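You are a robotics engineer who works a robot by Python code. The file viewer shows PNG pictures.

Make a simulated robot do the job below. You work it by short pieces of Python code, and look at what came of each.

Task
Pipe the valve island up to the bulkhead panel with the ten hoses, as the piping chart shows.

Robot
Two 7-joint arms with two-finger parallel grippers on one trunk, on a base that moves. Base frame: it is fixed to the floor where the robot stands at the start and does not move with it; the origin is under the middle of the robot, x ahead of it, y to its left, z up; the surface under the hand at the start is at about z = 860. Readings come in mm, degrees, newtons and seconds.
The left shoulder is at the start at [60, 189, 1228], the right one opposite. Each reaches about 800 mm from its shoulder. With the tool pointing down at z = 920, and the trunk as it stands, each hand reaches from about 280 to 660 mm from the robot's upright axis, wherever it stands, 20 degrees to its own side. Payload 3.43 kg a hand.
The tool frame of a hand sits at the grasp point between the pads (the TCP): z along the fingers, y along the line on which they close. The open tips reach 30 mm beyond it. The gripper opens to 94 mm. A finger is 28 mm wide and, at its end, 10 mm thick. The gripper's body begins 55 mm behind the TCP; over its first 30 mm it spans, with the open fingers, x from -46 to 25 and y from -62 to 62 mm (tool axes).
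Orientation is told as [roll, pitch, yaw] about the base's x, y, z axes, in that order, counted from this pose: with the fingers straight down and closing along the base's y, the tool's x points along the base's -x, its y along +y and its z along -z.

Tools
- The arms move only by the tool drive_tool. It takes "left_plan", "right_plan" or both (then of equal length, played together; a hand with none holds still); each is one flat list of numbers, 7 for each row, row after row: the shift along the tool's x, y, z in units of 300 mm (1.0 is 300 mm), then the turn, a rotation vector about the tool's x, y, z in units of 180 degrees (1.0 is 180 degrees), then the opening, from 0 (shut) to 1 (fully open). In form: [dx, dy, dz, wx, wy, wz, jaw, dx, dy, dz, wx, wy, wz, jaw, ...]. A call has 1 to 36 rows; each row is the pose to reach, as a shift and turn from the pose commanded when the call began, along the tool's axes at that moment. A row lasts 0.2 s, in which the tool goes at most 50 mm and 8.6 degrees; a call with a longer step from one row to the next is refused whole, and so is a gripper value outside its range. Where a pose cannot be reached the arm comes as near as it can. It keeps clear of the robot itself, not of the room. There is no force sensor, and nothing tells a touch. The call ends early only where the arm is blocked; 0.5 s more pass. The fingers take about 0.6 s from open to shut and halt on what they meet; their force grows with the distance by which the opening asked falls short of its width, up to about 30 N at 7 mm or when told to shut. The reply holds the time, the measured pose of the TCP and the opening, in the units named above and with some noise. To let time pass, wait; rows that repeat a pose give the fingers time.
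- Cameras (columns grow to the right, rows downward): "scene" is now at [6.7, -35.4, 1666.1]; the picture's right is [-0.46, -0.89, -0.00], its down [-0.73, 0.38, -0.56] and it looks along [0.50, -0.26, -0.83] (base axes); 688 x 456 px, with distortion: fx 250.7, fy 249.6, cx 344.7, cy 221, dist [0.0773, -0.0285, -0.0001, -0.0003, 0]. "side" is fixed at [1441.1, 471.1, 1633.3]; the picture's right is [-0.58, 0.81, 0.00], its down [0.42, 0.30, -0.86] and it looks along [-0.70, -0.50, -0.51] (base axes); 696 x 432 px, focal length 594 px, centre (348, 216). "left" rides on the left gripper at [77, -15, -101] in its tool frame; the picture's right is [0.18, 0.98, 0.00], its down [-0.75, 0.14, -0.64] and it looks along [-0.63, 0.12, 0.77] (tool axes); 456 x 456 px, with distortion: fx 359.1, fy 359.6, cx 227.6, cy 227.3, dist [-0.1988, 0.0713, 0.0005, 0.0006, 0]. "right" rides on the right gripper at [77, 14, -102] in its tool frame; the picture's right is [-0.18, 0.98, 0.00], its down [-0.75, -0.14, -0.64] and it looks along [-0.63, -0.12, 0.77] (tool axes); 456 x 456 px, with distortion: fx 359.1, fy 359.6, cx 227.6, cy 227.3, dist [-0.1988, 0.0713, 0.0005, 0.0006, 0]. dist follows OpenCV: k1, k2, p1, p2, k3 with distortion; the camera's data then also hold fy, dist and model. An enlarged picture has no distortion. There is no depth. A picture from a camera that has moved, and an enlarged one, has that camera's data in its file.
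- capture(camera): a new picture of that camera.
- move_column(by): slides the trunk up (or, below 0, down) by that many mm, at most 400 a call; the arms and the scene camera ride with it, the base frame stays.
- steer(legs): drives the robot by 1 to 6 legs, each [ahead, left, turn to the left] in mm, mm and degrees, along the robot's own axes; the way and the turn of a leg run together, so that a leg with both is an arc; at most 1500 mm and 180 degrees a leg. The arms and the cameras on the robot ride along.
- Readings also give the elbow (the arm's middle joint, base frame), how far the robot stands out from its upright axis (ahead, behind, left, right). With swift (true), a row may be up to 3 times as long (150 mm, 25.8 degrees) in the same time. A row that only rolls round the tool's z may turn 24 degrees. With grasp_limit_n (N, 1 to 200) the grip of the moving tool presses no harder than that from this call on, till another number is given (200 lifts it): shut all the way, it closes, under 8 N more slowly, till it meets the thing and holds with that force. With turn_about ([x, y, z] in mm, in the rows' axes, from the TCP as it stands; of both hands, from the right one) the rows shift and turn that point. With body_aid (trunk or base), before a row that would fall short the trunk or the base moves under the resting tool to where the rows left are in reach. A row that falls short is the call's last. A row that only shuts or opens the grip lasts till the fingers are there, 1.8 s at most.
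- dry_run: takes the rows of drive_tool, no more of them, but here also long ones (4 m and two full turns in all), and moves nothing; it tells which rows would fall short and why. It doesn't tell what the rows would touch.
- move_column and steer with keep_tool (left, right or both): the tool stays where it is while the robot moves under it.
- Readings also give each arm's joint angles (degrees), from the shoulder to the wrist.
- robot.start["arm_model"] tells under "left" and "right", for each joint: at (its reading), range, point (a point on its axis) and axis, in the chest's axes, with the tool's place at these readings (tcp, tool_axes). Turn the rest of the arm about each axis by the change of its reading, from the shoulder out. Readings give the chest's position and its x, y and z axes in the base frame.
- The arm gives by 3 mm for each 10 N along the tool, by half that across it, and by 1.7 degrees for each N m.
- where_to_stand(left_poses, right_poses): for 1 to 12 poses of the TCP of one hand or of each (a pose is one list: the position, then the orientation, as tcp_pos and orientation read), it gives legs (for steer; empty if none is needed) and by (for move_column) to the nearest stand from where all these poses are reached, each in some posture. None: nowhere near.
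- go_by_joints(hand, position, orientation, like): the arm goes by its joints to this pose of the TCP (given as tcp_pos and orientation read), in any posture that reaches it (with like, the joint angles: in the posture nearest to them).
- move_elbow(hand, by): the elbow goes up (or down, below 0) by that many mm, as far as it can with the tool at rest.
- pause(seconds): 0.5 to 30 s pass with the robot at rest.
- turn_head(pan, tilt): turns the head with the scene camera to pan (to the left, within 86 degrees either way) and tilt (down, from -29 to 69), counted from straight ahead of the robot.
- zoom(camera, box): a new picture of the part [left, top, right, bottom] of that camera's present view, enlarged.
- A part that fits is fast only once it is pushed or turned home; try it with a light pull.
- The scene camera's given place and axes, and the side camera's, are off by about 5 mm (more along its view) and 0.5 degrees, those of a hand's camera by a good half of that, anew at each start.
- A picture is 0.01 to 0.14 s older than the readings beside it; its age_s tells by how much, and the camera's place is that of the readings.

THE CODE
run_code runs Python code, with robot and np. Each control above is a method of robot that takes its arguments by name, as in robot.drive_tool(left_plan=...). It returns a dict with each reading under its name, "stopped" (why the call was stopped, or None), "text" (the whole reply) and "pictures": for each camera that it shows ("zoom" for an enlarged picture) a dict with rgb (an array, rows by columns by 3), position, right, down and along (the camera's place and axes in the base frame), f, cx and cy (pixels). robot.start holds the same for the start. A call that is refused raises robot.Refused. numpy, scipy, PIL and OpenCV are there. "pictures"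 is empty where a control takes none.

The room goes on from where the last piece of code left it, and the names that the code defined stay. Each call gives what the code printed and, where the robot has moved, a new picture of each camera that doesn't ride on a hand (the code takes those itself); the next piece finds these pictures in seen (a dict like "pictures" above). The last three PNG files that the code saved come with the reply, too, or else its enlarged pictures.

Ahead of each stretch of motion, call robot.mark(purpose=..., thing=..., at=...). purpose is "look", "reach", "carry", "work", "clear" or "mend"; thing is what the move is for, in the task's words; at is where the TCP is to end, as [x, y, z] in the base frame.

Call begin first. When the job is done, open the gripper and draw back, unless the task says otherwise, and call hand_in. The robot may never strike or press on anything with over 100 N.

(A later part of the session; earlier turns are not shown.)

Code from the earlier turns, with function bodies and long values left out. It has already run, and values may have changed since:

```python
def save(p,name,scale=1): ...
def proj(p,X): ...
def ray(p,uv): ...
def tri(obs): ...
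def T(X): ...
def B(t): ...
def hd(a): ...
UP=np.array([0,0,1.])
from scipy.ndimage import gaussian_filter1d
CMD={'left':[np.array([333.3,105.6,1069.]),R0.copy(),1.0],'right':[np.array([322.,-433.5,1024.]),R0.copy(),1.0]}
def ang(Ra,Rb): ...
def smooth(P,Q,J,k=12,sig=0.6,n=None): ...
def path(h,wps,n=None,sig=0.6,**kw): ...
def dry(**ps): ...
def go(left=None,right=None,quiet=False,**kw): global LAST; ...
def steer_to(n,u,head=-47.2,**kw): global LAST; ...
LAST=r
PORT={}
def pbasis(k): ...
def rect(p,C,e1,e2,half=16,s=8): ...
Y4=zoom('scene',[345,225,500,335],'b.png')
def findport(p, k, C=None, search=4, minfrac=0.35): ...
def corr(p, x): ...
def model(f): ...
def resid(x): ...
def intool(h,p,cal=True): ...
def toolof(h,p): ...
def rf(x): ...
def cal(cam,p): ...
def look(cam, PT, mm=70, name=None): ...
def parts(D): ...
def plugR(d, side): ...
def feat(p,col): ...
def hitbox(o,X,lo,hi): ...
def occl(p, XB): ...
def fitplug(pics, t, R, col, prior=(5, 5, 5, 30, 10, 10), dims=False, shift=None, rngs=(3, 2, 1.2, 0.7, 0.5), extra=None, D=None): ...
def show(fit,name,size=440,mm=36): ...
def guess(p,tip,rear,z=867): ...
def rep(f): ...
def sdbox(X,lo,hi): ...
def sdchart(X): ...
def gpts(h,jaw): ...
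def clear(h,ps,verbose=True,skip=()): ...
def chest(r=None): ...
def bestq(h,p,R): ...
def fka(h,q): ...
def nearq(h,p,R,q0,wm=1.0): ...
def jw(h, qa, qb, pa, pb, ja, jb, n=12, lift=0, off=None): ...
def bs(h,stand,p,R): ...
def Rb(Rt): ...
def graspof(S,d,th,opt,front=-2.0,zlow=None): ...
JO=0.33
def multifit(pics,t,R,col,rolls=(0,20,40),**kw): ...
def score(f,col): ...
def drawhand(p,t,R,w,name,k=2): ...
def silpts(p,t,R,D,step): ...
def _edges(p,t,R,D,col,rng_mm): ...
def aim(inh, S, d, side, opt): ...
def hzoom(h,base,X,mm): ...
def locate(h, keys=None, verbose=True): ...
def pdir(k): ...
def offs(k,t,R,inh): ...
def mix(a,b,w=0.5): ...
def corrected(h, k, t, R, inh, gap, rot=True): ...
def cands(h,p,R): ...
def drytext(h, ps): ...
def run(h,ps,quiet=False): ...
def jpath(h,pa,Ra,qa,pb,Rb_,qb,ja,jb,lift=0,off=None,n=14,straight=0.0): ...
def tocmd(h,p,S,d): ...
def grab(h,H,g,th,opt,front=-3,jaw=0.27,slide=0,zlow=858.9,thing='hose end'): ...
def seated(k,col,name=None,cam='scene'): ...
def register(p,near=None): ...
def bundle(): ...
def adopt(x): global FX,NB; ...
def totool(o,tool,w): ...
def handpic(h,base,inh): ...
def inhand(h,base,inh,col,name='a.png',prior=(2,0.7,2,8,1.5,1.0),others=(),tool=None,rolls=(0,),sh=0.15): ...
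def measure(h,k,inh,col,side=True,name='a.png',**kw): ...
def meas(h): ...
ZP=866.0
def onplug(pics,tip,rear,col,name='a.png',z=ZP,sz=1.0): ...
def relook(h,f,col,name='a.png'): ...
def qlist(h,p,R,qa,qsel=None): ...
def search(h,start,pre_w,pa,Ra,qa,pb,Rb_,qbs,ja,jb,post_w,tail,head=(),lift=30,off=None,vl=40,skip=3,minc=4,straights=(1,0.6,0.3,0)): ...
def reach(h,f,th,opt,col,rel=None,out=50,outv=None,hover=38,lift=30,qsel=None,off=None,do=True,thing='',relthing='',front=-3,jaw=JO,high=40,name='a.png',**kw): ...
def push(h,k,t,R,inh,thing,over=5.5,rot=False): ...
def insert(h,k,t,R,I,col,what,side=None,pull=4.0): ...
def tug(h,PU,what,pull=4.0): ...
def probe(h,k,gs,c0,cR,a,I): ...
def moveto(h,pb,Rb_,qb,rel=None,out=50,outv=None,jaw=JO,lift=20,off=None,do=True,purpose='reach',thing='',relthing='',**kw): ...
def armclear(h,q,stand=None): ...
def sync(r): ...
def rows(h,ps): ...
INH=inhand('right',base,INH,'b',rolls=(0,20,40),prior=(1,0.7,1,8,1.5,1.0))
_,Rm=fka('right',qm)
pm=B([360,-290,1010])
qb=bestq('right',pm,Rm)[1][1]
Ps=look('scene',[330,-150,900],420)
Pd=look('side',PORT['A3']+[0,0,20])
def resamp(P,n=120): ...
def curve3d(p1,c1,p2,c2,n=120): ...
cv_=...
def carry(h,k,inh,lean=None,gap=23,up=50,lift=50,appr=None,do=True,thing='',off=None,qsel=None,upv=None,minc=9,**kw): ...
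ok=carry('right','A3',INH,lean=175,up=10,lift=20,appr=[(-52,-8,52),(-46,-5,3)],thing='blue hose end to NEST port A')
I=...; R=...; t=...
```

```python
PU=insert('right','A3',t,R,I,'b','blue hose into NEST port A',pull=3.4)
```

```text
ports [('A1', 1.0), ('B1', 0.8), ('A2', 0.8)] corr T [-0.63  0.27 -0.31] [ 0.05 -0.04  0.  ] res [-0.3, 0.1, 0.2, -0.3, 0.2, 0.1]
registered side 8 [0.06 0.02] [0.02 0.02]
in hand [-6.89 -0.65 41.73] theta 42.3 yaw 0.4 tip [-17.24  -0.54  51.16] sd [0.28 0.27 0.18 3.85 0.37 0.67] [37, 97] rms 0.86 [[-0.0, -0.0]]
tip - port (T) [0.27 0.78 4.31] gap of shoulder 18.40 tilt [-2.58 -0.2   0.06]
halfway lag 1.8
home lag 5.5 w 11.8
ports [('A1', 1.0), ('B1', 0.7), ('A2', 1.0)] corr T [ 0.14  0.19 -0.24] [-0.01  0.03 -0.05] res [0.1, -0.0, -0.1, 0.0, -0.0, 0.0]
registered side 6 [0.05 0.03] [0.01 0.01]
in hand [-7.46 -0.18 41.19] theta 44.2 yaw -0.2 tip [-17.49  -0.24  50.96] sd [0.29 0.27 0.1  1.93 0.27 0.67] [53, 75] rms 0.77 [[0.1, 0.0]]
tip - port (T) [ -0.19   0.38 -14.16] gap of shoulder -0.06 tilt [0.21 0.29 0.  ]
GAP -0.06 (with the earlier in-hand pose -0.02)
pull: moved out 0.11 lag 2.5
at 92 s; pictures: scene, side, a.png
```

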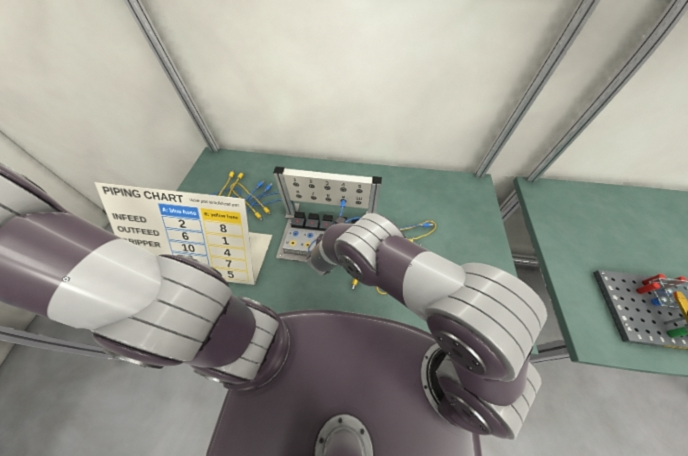

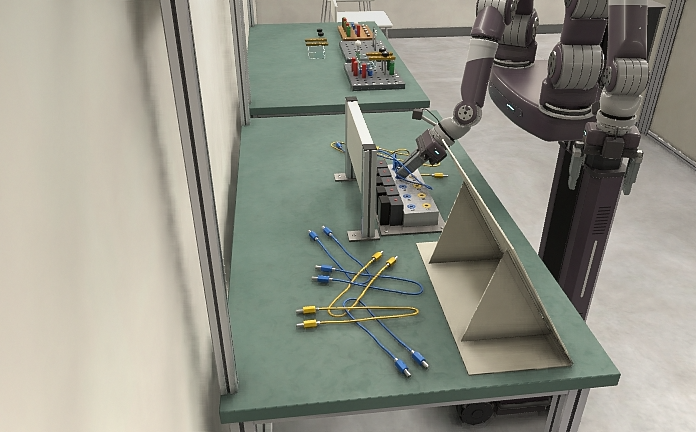

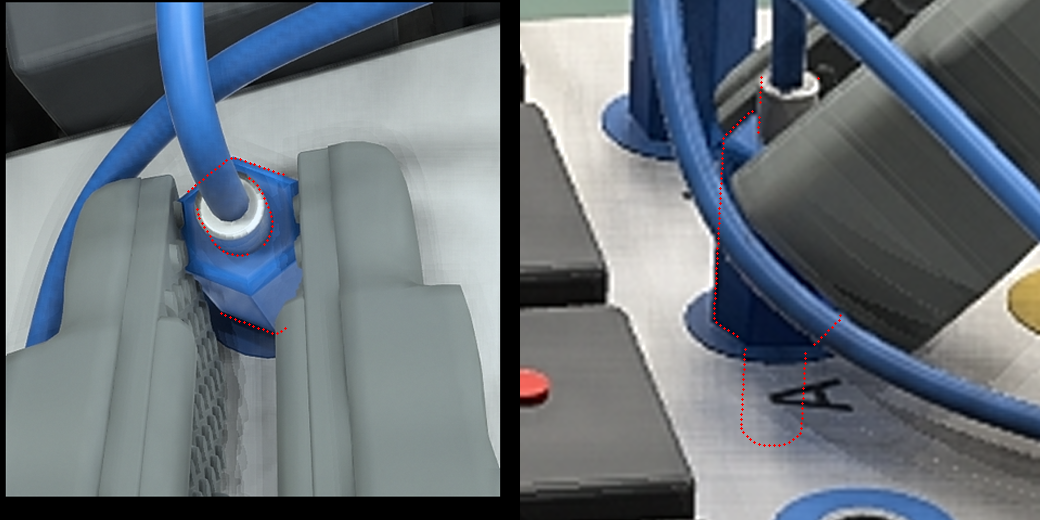

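```python
Ps=look('scene',[380,-270,868],name='a.png'); Pd=look('side',[400,-270,868],name='b.png'); save(robot.capture(camera='right')['pictures']['right'],'c.png',1.3)
```

```text
at 92 s; pictures: a.png, b.png, c.png
```

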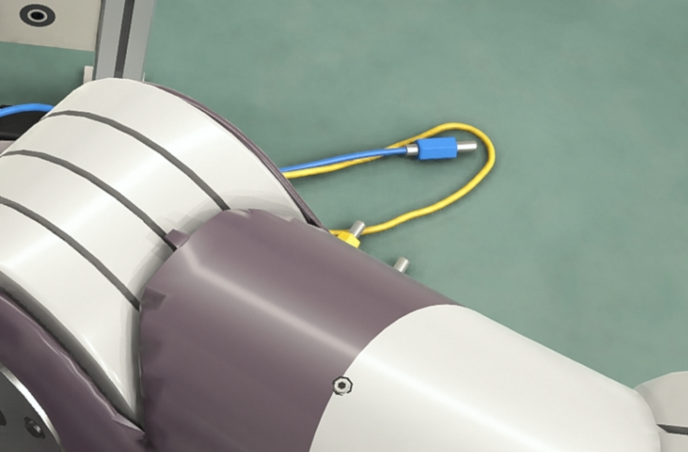

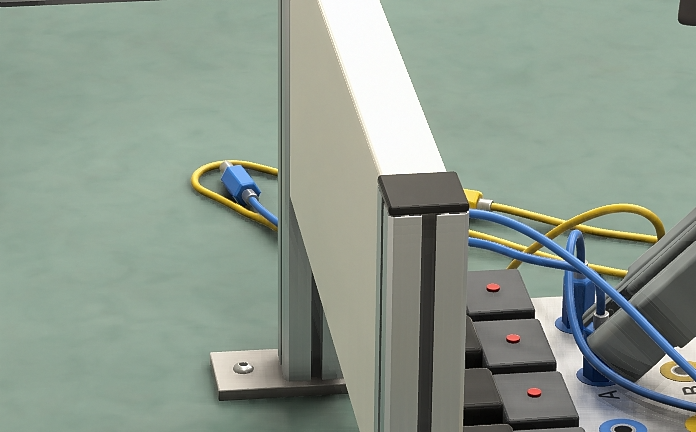

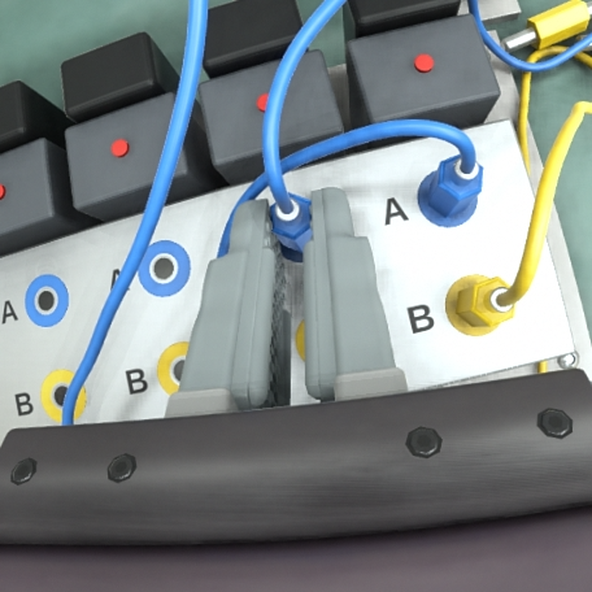

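```python
Y4c=cal('scene',Y4); fy=onplug([Y4c],(352,76),(326,110),'y','b.png')
res=reach('right',fy,45,1,'y',rel=PU['rel'],outv=[0,0,25],lift=40,minc=9,thing='yellow hose for NEST B, first end',relthing='blue hose in NEST port A')
```

```text
shoulder T [ 354.24 -301.99  866.06] head -32.8 pitch -1.1 roll 11.0 sd [ 0.81  0.38  0.99 14.65  1.8   0.99] sh [[0.0, -0.0]] [73] rms 0.63
from [-59.  16.  64.  76.  90. -40. 145.] to [(13, [-18, 26, 78, 70, -125, 41, -7]), (5, [-18, 70, -1, 125, 42, -55, -167])]
 OK q [-18.   4.  82.  78.  66. -36. 159.] 1 13 {}
[[294.0, -10.0, 948.0], [275.0, -57.0, 1014.0], [301.0, -172.0, 1018.0], [323.0, -271.0, 973.0], [326.0, -284.0, 929.0]]
right T [ 324.24 -285.53  929.3 ] err(T) [-1.56 -1.85 -0.1 ] rot [-0.24  0.15 -0.  ] w 30.7 q [-17.9, 11.6, 86.5, 69.2, 62.7, -38.0, 163.7] t 95.4
shoulder T [ 352.8  -295.6   866.99] head -28.1 pitch -1.3 roll 26.2 sd [0.17 0.32 0.69 1.24 1.16 0.52] sh [[0.0, -0.0]] [187] rms 0.56
at 95 s; pictures: scene, side, b.png, a.png
```

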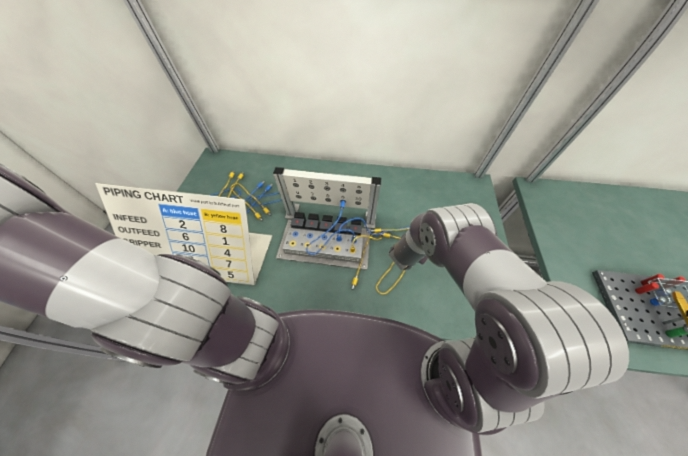

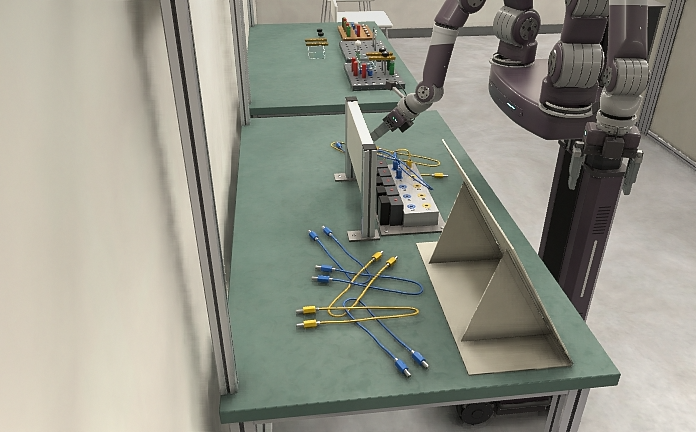

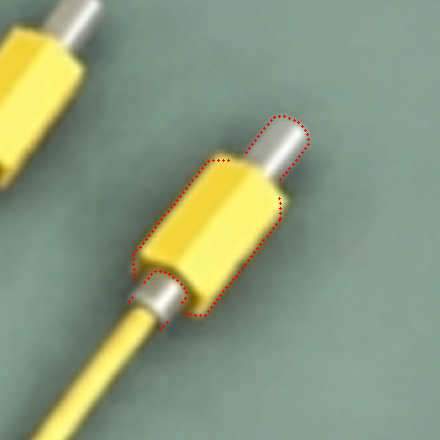

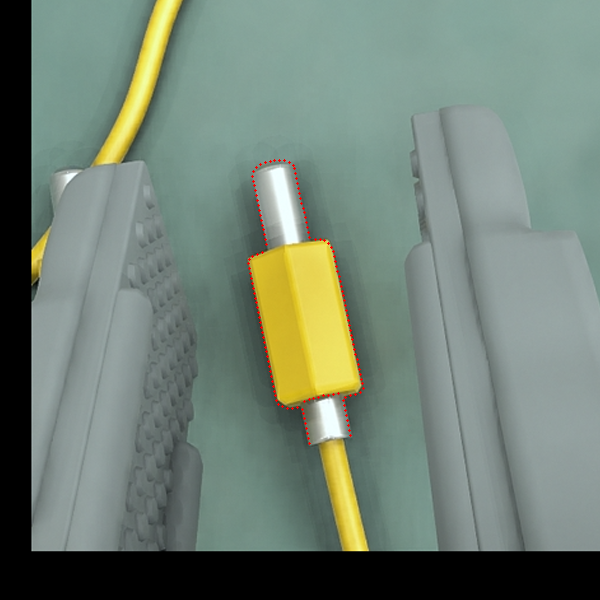

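```python
H,g=res
INH=grab('right',H,g,45,1,jaw=0.27,zlow=859.6,thing='yellow hose for NEST B, first end')
if INH:
    base=robot.capture(camera='right')['pictures']['right']; INH=inhand('right',base,INH,'y',rolls=(0,20,40))
    look('scene',PORT['B3']+[20,0,20],name='b.png'); look('side',PORT['B3']+[0,0,20],name='c.png')
```

```text
5 every row is in reach
right T [ 321.52 -277.42  891.5 ] err(T) [-1.21  0.75  1.  ] rot [-0.05 -0.09  0.01] w 12.0 q [-17.6, 21.3, 86.4, 64.8, 51.8, -40.2, 171.6] t 96.9
in hand [ 5.12 -0.3  42.22] theta 47.5 yaw 0.2 tip [14.59 -0.25 52.54] sd [0.26 0.52 0.62 5.28 0.82 0.62] [80] rms 0.68 []
at 97 s; pictures: scene, side, a.png, b.png, c.png
```

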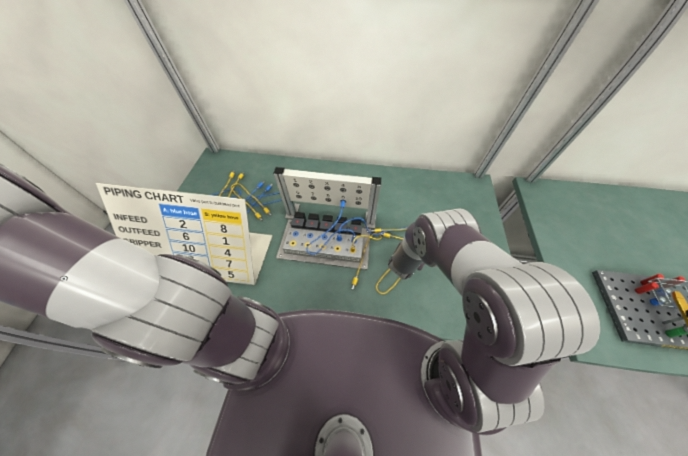

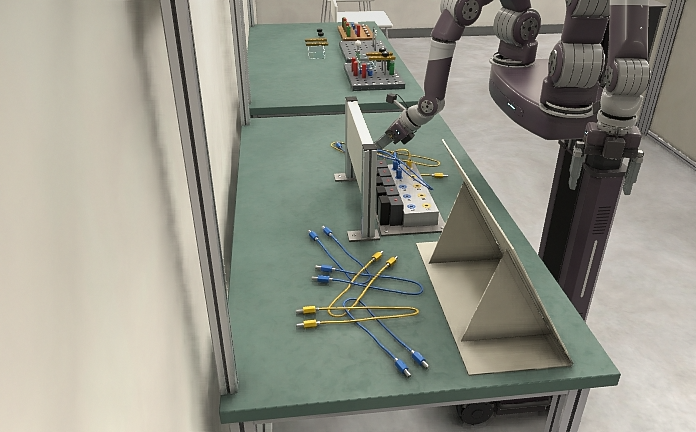

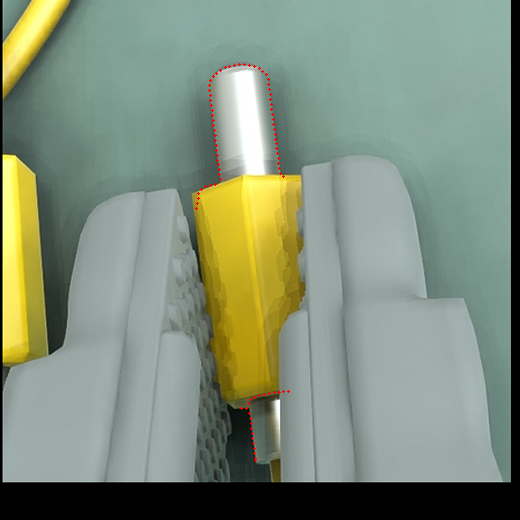

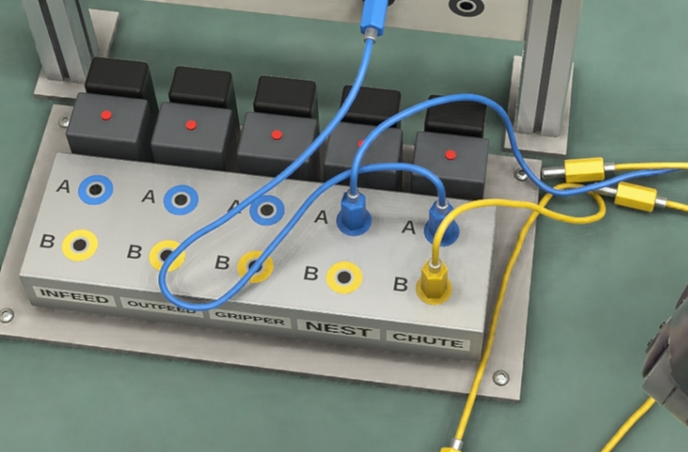

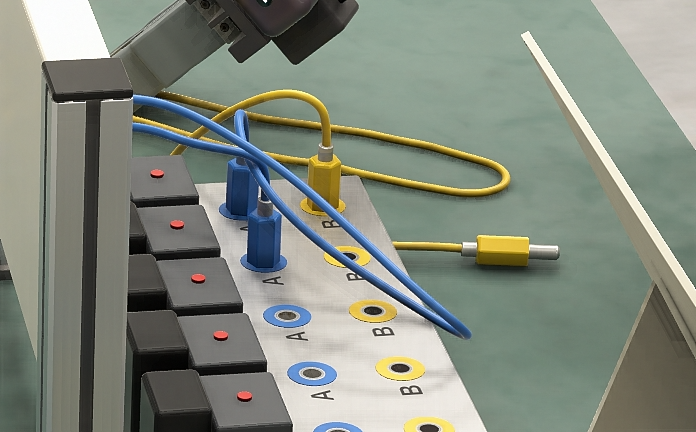

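```python
def measure(h,k,inh,col,side=True,name='a.png',**kw):
    t,R,base=locate(h); oth=[]
    if side:
        Dr=register(look('side',PORT[k]+[0,0,10]),PORT[k])
        if Dr: oth=[Dr]
    I=inhand(h,base,inh,col,others=oth,tool=(t,R),name=name,**kw); offs(k,t,R,I); return t,R,I
ok=carry('right','B3',INH,lean=-175,lift=50,off=B([-40,0,0]),thing='yellow hose end to NEST port B')
if ok is True:
    save(robot.capture(camera='right')['pictures']['right'],'b.png',1.3)
    t,R,I=measure('right','B3',INH,'y',prior=(2,.7,2,8,3,1))
```

```text
from [-18.   9.  86.  74.  56. -37. 166.] to [(19, [-55, 14, 75, 71, -107, 33, 151]), (48, [-55, 33, 40, 98, 58, -38, -10])]
 OK q [-55.  27.  39. 102.  62. -36. -16.] 1 33 {('island', 'tip'): (24.8, 30)}
[[323.0, -278.0, 900.0], [312.0, -263.0, 953.0], [292.0, -233.0, 976.0], [274.0, -204.0, 995.0], [260.0, -175.0, 1010.0], [251.0, -145.0, 1019.0], [247.0, -117.0, 1022.0], [247.0, -88.0, 1020.0], [250.0, -60.0, 1013.0], [256.0, -32.0, 1004.0], [260.0, -15.0, 976.0]]
right T [259.4  -16.15 961.8 ] err(T) [-0.4  -0.73 -0.87] rot [ 0.2  -0.15 -0.21] w 12.0 q [-55.2, 36.9, 33.6, 103.7, 55.2, -39.2, -6.9] t 103.7
ports [(6, 1.0), ('A1', 1.0), ('B1', 0.9), (7, 1.0), ('A2', 0.7), ('B2', 0.8), ('B3', 1.0)] corr T [-0.05 -0.57 -0.49] [-0.02  0.05 -0.05] res [-0.3, 0.0, 0.1, -0.2, 0.0, 0.2, 0.3, 0.0, -0.1, -0.2, 0.0, 0.1, -0.1, -0.0]
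registered side 6 [0.05 0.02] [0.01 0.01]
in hand [ 6.66 -0.03 40.53] theta 38.3 yaw 0.8 tip [17.64  0.16 49.21] sd [0.1  0.09 0.16 3.45 0.32 0.2 ] [70, 103] rms 0.76 [[0.0, 0.1]]
tip - port (T) [-4.3  -1.17  8.83] gap of shoulder 22.76 tilt [-8.97  0.04  0.71]
at 104 s; pictures: scene, side, b.png, a.png
```

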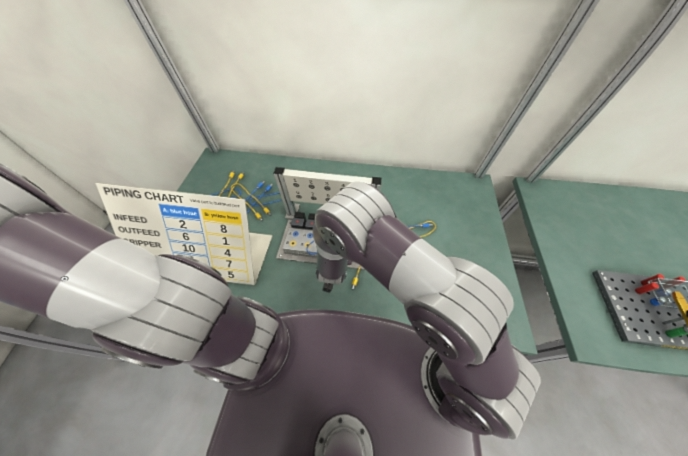

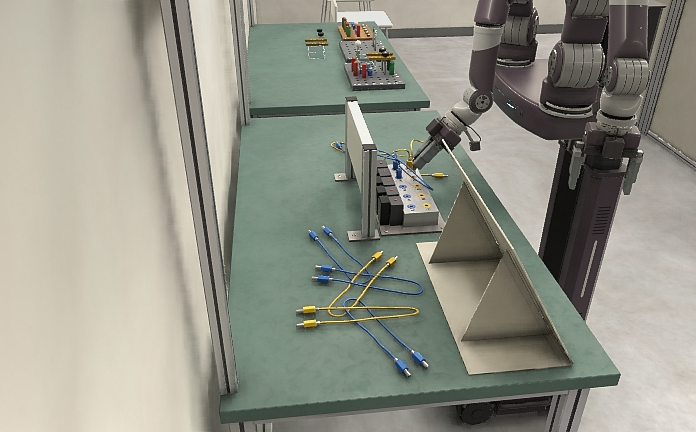

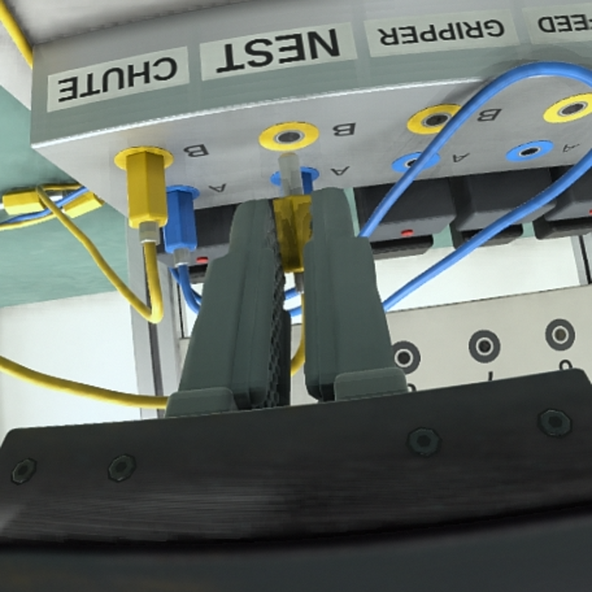

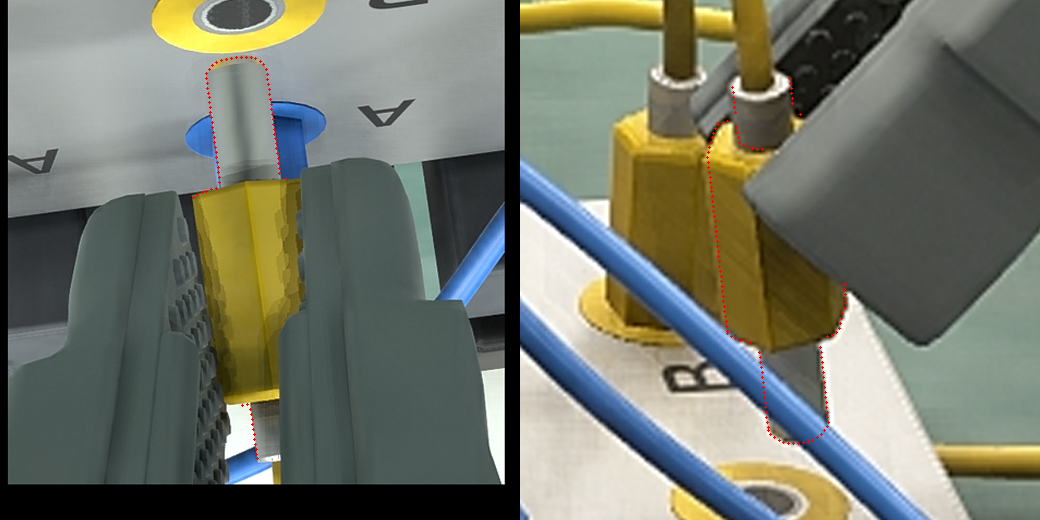

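```python
look('side',[280,-90,930],260,name='a.png'); look('scene',[300,-150,900],420,name='b.png')
I=inhand('right',robot.capture(camera='right')['pictures']['right'],I,'y',others=[register(look('side',PORT['B3']+[0,0,10]),PORT['B3'])],tool=(t,R),prior=(2,.7,2,8,3,1),name='c.png'); offs('B3',t,R,I)
```

```text
registered side 6 [0.05 0.02] [0.02 0.01]
in hand [ 6.72 -0.   40.54] theta 38.1 yaw 0.8 tip [17.73  0.2  49.18] sd [0.1  0.06 0.17 2.88 0.32 0.18] [71, 103] rms 0.56 [[0.0, 0.1]]
tip - port (T) [-4.39 -1.14  8.79] gap of shoulder 22.71 tilt [-9.19  0.05  0.74]
at 104 s; pictures: a.png, b.png, c.png
```

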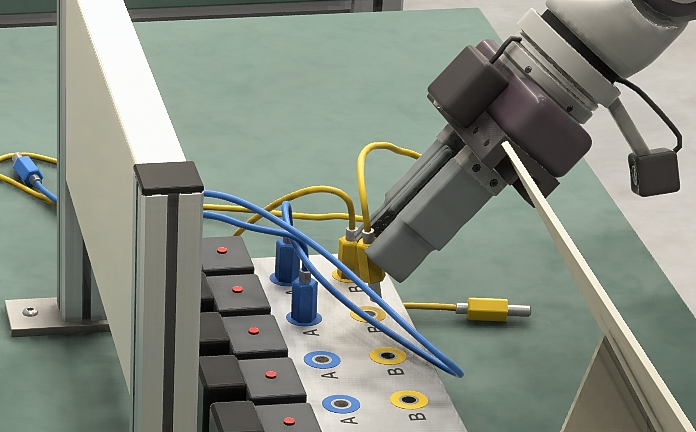

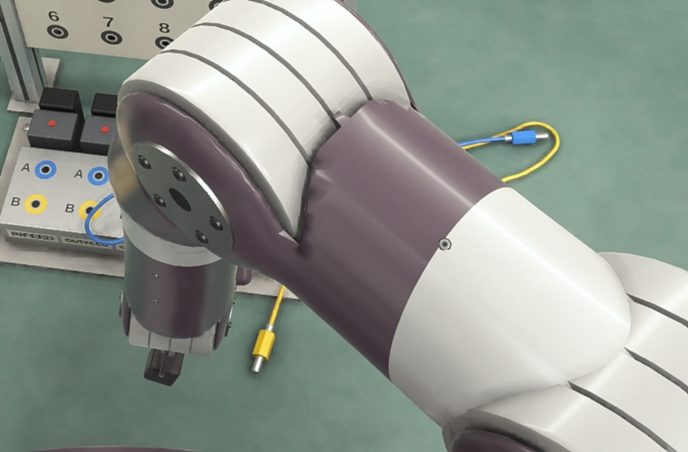

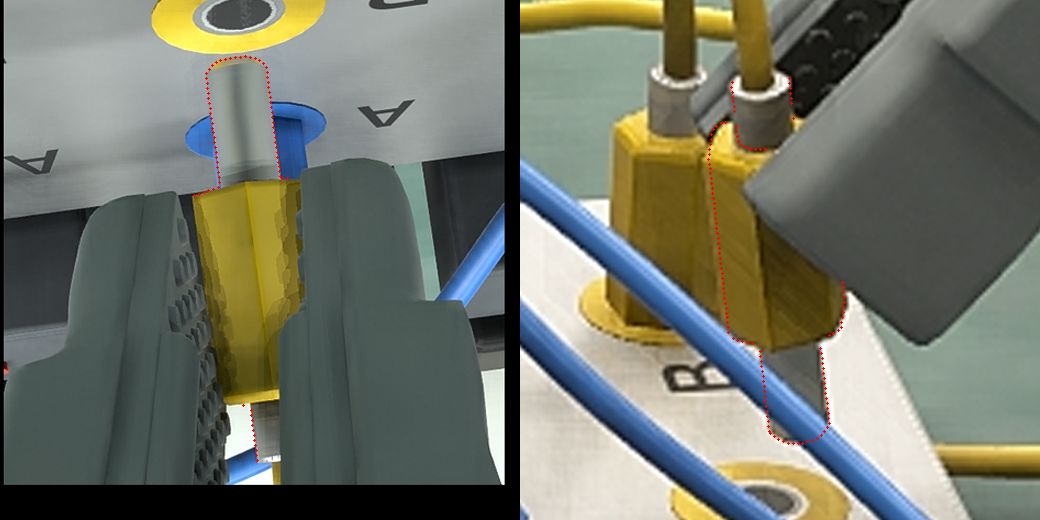

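```python
PU=insert('right','B3',t,R,I,'y','yellow hose into NEST port B',pull=3.4)
```

```text
ports [(6, 1.0), ('A1', 0.9), ('B1', 0.8), (7, 1.0), ('A2', 0.9), ('B2', 0.9), ('B3', 0.9)] corr T [-0.53 -0.06 -0.79] [-0.04  0.02  0.01] res [-0.3, 0.1, -0.2, -0.1, 0.2, -0.0, 0.4, -0.0, 0.2, -0.1, -0.2, 0.1, -0.1, 0.0]
registered side 6 [0.05 0.03] [0.01 0.01]
in hand [ 6.76 -0.07 40.48] theta 37.8 yaw 0.6 tip [17.81  0.09 49.07] sd [0.09 0.06 0.17 2.58 0.33 0.19] [76, 106] rms 0.56 [[0.0, 0.1]]
tip - port (T) [-0.82  0.23  3.97] gap of shoulder 18.07 tilt [-0.34 -0.58  0.  ]
halfway lag 1.7
home lag 4.2 w 12.0
ports [(6, 1.0), (7, 1.0)] corr T [-0.66  0.51 -0.36] [-0.04  0.    0.03] res [0.0, -0.0, -0.0, 0.0]
registered side 6 [0.05 0.03] [0.01 0.02]
in hand [ 7.29 -1.07 41.01] theta 38.9 yaw 0.2 tip [18.19 -1.02 49.8 ] sd [0.14 0.2  0.2  2.08 0.49 0.66] [11, 93] rms 0.89 [[0.0, 0.1]]
tip - port (T) [  0.84  -0.95 -15.12] gap of shoulder -1.02 tilt [ 1.71 -0.68  0.03]
GAP -1.02 (with the earlier in-hand pose -0.30)
pull: moved out 0.57 lag 2.7
at 108 s; pictures: scene, side, a.png
```

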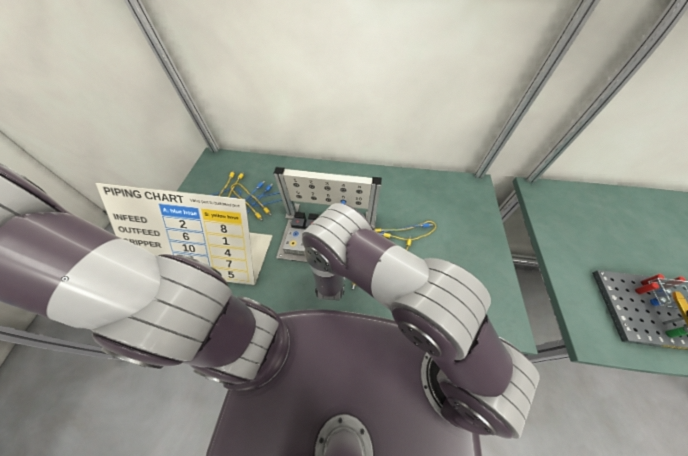

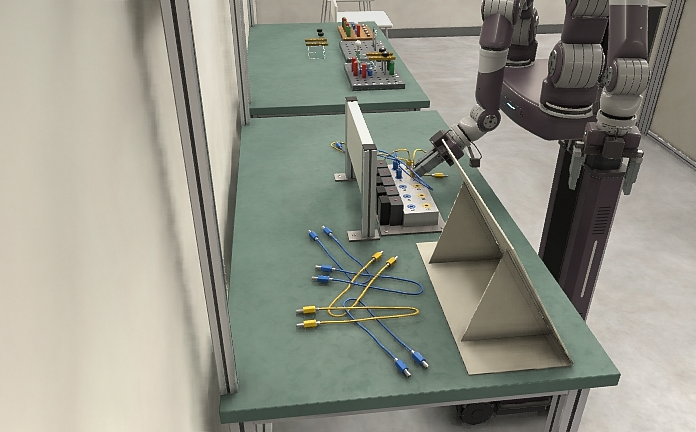

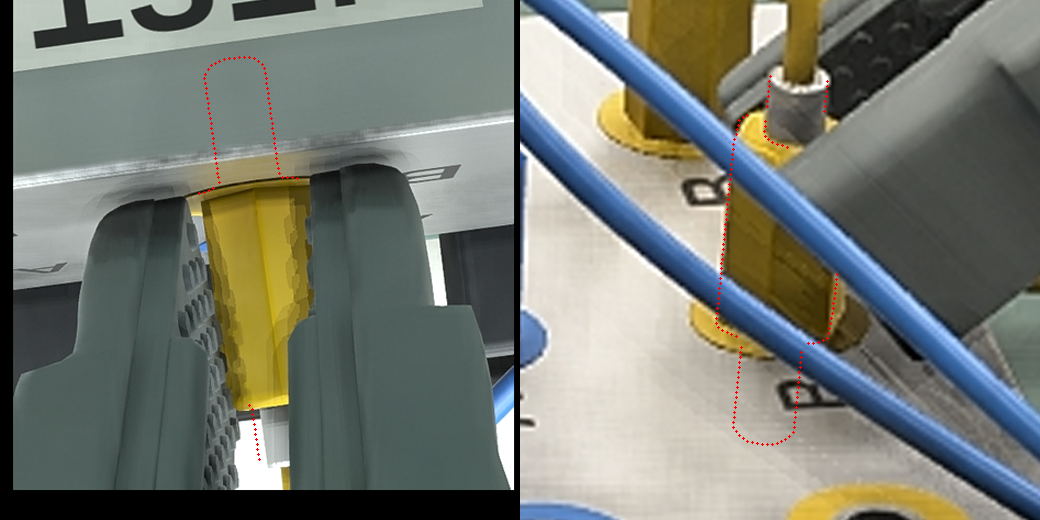

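```python
c0,cR,a=PU['c0'],PU['cR'],PU['a']
robot.mark(purpose='work',thing='press yellow hose home in NEST port B',at=c0.tolist())
go(right=[(c0-a*g,cR,0.) for g in (0,-3,-5.5)],quiet=True)
t,R,base=locate('right'); print('moved vs first home %.2f'%(-((t+R@PU['I'][0])-(PU['t']+PU['R']@PU['I'][0]))@a))
Dl1=look('side',[500,330,868],name='a.png'); Dl2=look('side',[520,480,868],330,name='b.png'); Sl=look('scene',[520,330,868],name='c.png')
```

```text
ports [(6, 1.0), (7, 1.0)] corr T [ 0.1  -0.05 -0.47] [-0.03  0.01 -0.01] res [-0.0, -0.0, 0.0, 0.0]
moved vs first home 0.22
at 109 s; pictures: scene, side, a.png, b.png, c.png
```

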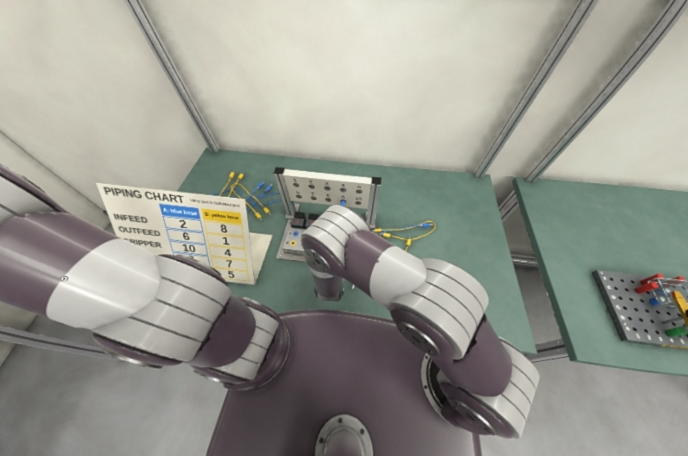

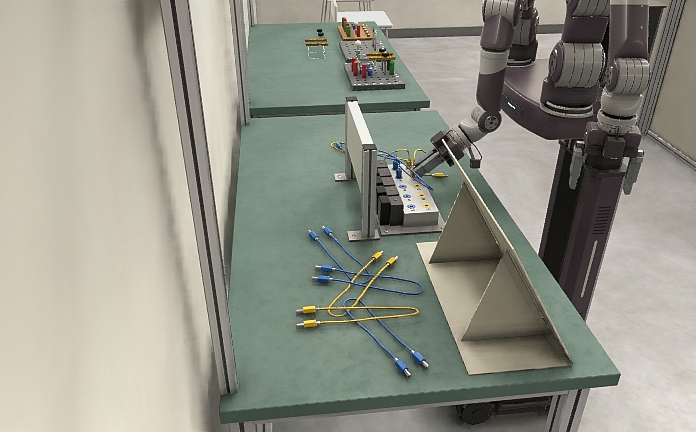

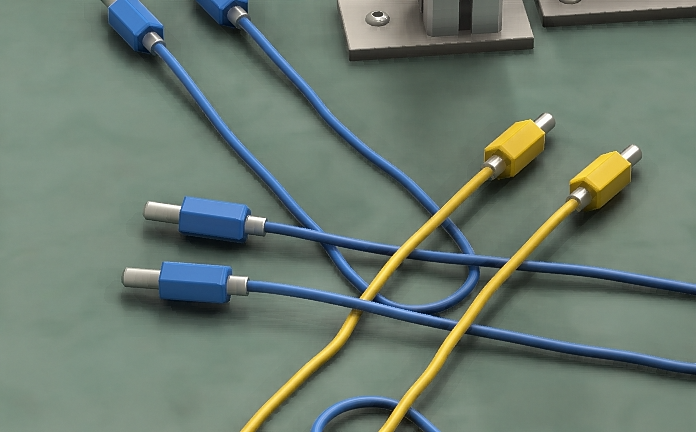

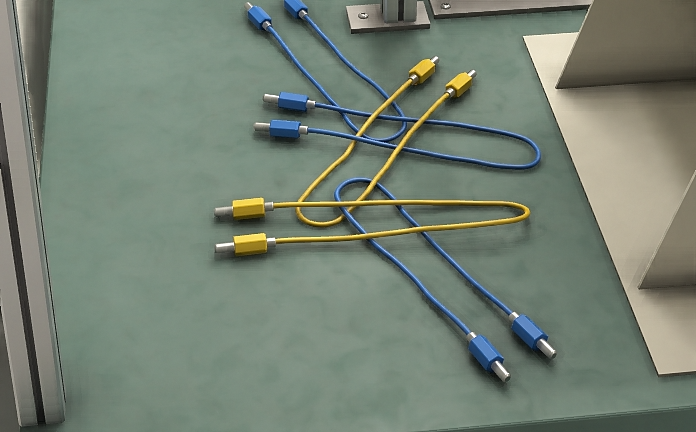

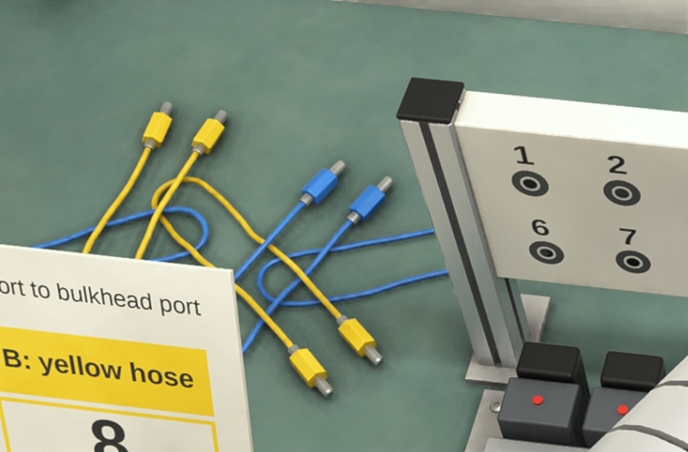

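```python
Dl3=look('side',[550,170,868]); Dl4=look('side',[430,610,868]); Dl5=look('side',[600,480,868])
def regs(p,PT):
    return proj(p,B(PT))[0]
LP={}
def fit_from(nm,src,tip,rear,col,pics):
    t_,R_=guess(src,tip,rear,z=ZP)
    f=multifit(pics,t_,R_,col,prior=(5,5,0.7,30,2,15),shift=[0.5]*len(pics),rngs=(4,3,2,1.2,.7,.5)); print(nm,end=' '); rep(f); LP[nm]=f
fit_from('Be1',Dl2,(246,5),(270,27),'b',[Dl3]); fit_from('Be2',Dl2,(283,-5),(307,17),'b',[Dl3])
fit_from('Bd1',Dl1,(122,277),(248,286),'b',[Dl1,Sl]); fit_from('Bd2',Dl1,(144,210),(265,226),'b',[Dl1,Sl])
fit_from('Ye1',Dl1,(551,118),(489,171),'y',[Dl1,Sl]); fit_from('Ye2',Dl1,(637,150),(575,202),'y',[Dl1,Sl])
fit_from('Yd1',Dl2,(216,248),(274,241),'y',[Dl5,Sl]); fit_from('Yd2',Dl2,(215,212),(273,206),'y',[Dl5,Sl])
fit_from('Bc1',Dl2,(507,377),(470,334),'b',[Dl4]); fit_from('Bc2',Dl2,(553,355),(512,315),'b',[Dl4])
def standsearch(h,f,th,opts=(1,2),ns=(-120,-60,-20,20),us=range(0,421,60),zs=(1227,),top=3):
    for opt in opts:
        gp,gR=graspof(f['t'],f['R'][:,0],th,opt,front=-3); out=[]
        cl=clear(h,[(gp+UP*z,gR,JO) for z in (3,40,80)],False); cl={k:v[0] for k,v in cl.items() if k!=('table','tip')}
        for n in ns:
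          for u in us:
            for z in zs:
                b=bs(h,(n,u,z),gp,gR); b2=bs(h,(n,u,z),gp+UP*80,gR)
                for i in (0,1):
                    m=min(b[i][0],b2[i][0])
                    if m>0:
                        ac=armclear(h,b[i][1],(n,u,z))[0]; out.append((min(m,min(list(ac.values())+[99])),m,n,u,z,b[i][1],ac))
        out.sort(key=lambda x:-x[0]); print(' opt',opt,cl)
        for x in out[:top]: print('    ',x)
for nm in ('Be1','Be2','Yd1','Yd2','Bc1','Bc2','Ye1','Ye2','Bd1','Bd2'):
    print(nm); standsearch('left',LP[nm],44,top=2)
```

```text
Be1 shoulder T [571.89 176.23 865.86] head -67.8 pitch -1.1 roll 28.3 sd [1.65 1.29 0.66 3.82 0.4  0.51] sh [[0.0, -0.0]] [148] rms 0.54
Be2 shoulder T [536.98 161.95 866.25] head -68.0 pitch -1.1 roll 28.8 sd [2.79 2.48 0.54 3.71 0.36 0.55] sh [[0.0, -0.0]] [144] rms 0.47
Bd1 shoulder T [570.15 356.   865.82] head -18.4 pitch -3.5 roll 29.5 sd [0.41 0.49 0.4  1.53 0.26 0.59] sh [[0.1, 0.0], [0.1, -0.1]] [181, 93] rms 0.51
Bd2 shoulder T [559.62 317.63 865.79] head -20.2 pitch -0.7 roll 43.9 sd [0.41 0.49 0.4  1.59 0.27 0.54] sh [[0.1, 0.1], [0.1, -0.1]] [182, 95] rms 0.60
Ye1 shoulder T [425.12 282.9  866.24] head -129.6 pitch -4.2 roll 28.1 sd [0.51 0.37 0.43 2.94 0.57 0.32] sh [[0.0, 0.0], [0.0, 0.0]] [146, 97] rms 0.74
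Ye2 shoulder T [396.66 307.42 866.16] head -131.1 pitch -4.5 roll 24.7 sd [0.51 0.37 0.43 2.43 0.53 0.31] sh [[0.0, 0.0], [0.0, 0.0]] [148, 99] rms 0.73
Yd1 shoulder T [609.3  498.6  865.29] head 3.8 pitch -0.4 roll 17.8 sd [0.42 0.47 0.39 4.46 0.32 0.57] sh [[0.1, -0.2], [-0.0, -0.2]] [189, 85] rms 0.62
Yd2 shoulder T [607.67 457.   865.07] head -2.6 pitch -4.7 roll 20.1 sd [0.43 0.49 0.38 3.39 0.33 0.62] sh [[0.2, 0.1], [0.1, -0.2]] [178, 86] rms 0.68
Bc1 shoulder T [439.76 641.76 866.02] head 111.3 pitch 1.4 roll -33.7 sd [0.82 0.7  0.69 3.59 0.56 0.62] sh [[0.0, 0.0]] [170] rms 0.69
Bc2 shoulder T [404.48 625.03 865.95] head 115.2 pitch 1.5 roll 23.1 sd [0.73 0.54 0.69 2.41 0.7  0.28] sh [[-0.0, -0.0]] [174] rms 0.51
Be1
 opt 1 {('table', 'body'): 24.9}
     (37, 37, 20, 180, 1227, [-4, 48, 57, 44, -99, -39, -135], {'chart': 38})
     (36, 36, 20, 120, 1227, [4, 48, 57, 44, -105, -43, -136], {'chart': 38})
 opt 2 {('table', 'body'): 24.9}
     (46, 49, 20, 120, 1227, [4, 52, 46, 56, -100, -42, 38], {'chart': 46})
     (46, 49, 20, 180, 1227, [-4, 52, 46, 56, -94, -39, 39], {'chart': 46})
Be2
 opt 1 {('table', 'body'): 24.9, ('panel', 'body'): 4.3}
     (28, 30, 20, 240, 1227, [-15, 44, 60, 49, -84, -34, -141], {'panel': 63, 'chart': 28})
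     (27, 27, 20, 120, 1227, [2, 42, 63, 52, -97, -41, -144], {'panel': 59, 'chart': 28})
 opt 2 {('table', 'body'): 24.9, ('panel', 'body'): 4.3}
     (50, 50, 20, 180, 1227, [-6, 50, 43, 69, -81, -38, 26], {'panel': 67, 'chart': 50})
     (48, 48, 20, 60, 1227, [11, 52, 39, 70, -98, -44, 26], {'panel': 59, 'chart': 52})
Yd1
 opt 1 {('table', 'body'): 24.9}
     (12, 23, 20, 420, 1227, [-19, 38, 67, 53, -140, 25, -20], {'chart': 12})
     (6, 29, 20, 120, 1227, [27, 42, 65, 47, 134, 22, 27], {'chart': 6})
 opt 2 {('table', 'body'): 24.9}
     (43, 50, 20, 300, 1227, [0, 47, 44, 79, 5, -34, -1], {'chart': 43})
     (43, 48, 20, 360, 1227, [-10, 49, 40, 81, 17, -34, -4], {'chart': 43})
Yd2
 opt 1 {('table', 'body'): 24.9}
     (13, 29, 20, 120, 1227, [24, 42, 61, 55, 135, 26, 23], {'chart': 13})
     (7, 29, 20, 60, 1227, [31, 45, 60, 46, 114, 25, 38], {'chart': 7})
 opt 2 {('table', 'body'): 24.9}
     (41, 50, 20, 240, 1227, [6, 47, 44, 79, -11, -34, 3], {'chart': 41})
     (40, 49, 20, 300, 1227, [-4, 46, 45, 79, 2, -34, 0], {'chart': 40})
Bc1
 opt 1 {('table', 'body'): 24.9}
     (29, 40, 20, 60, 1227, [28, 65, 34, 46, 117, -51, 131], {'chart': 29})
     (28, 28, 20, 240, 1227, [7, 47, 62, 39, 128, -59, 143], {'chart': 30})
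 opt 2 {('table', 'body'): 24.9}
     (41, 41, 20, 180, 1227, [14, 57, 37, 60, 120, -52, -33], {'chart': 49})
     (37, 37, 20, 240, 1227, [7, 58, 31, 68, 123, -53, -27], {'chart': 60})
Bc2
 opt 1 {('table', 'body'): 24.9}
     (25, 37, 20, 60, 1227, [28, 55, 49, 41, 118, -52, 135], {'chart': 25})
     (23, 32, 20, 120, 1227, [21, 48, 60, 40, 121, -54, 139], {'chart': 23})
 opt 2 {('table', 'body'): 24.9}
     (41, 41, 20, 180, 1227, [14, 54, 37, 69, 119, -51, -25], {'chart': 52})
     (39, 44, 20, 120, 1227, [21, 53, 44, 57, 117, -51, -34], {'chart': 39})
Ye1
 opt 1 {('table', 'body'): 24.9}
     (31, 31, 20, 420, 1227, [-23, 69, 27, 46, -132, -64, -139], {'chart': 35})
     (28, 28, 20, 360, 1227, [-16, 62, 39, 43, -136, -65, -144], {'chart': 37})
 opt 2 {('table', 'body'): 24.9}
     (31, 31, 20, 420, 1227, [-23, 69, 27, 46, -132, -64, 41], {'chart': 35})
     (28, 28, 20, 360, 1227, [-16, 67, 24, 57, -134, -62, 33], {'chart': 51})
Ye2
 opt 1 {('table', 'body'): 24.9}
     (26, 26, 20, 360, 1227, [-14, 51, 59, 33, -138, -67, -145], {'chart': 26})
     (26, 30, 20, 420, 1227, [-21, 56, 52, 33, -134, -65, -140], {'chart': 26})
 opt 2 {('table', 'body'): 24.9}
     (31, 31, 20, 420, 1227, [-21, 64, 28, 58, -131, -60, 33], {'chart': 49})
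     (28, 28, 20, 360, 1227, [-14, 61, 30, 63, -134, -59, 27], {'chart': 57})
Bd1
 opt 1 {('table', 'body'): 24.9}
     (8, 19, 20, 180, 1227, [7, 31, 72, 63, 145, 32, 12], {'chart': 8})
     (3, 22, 20, 120, 1227, [18, 33, 71, 60, 130, 32, 18], {'chart': 3})
 opt 2 {('table', 'body'): 24.9}
     (31, 48, 20, 180, 1227, [7, 46, 43, 87, -28, -40, 3], {'chart': 31})
     (31, 48, 20, 240, 1227, [-3, 45, 44, 87, -17, -40, 2], {'chart': 31})
Bd2
 opt 1 {('table', 'body'): 24.9}
     (5, 20, 20, 120, 1227, [12, 32, 69, 67, 139, 34, 11], {'chart': 5})
     (-2, 21, 20, 60, 1227, [22, 33, 70, 61, 122, 34, 20], {'chart': -2})
 opt 2 {('table', 'body'): 24.9}
     (28, 45, 20, 180, 1227, [2, 45, 44, 89, -23, -42, 1], {'chart': 28})
     (28, 46, 20, 240, 1227, [-9, 47, 41, 90, -11, -42, 1], {'chart': 28})
at 109 s; pictures: 530_zoom.png, 532_zoom.png, 534_zoom.png
```

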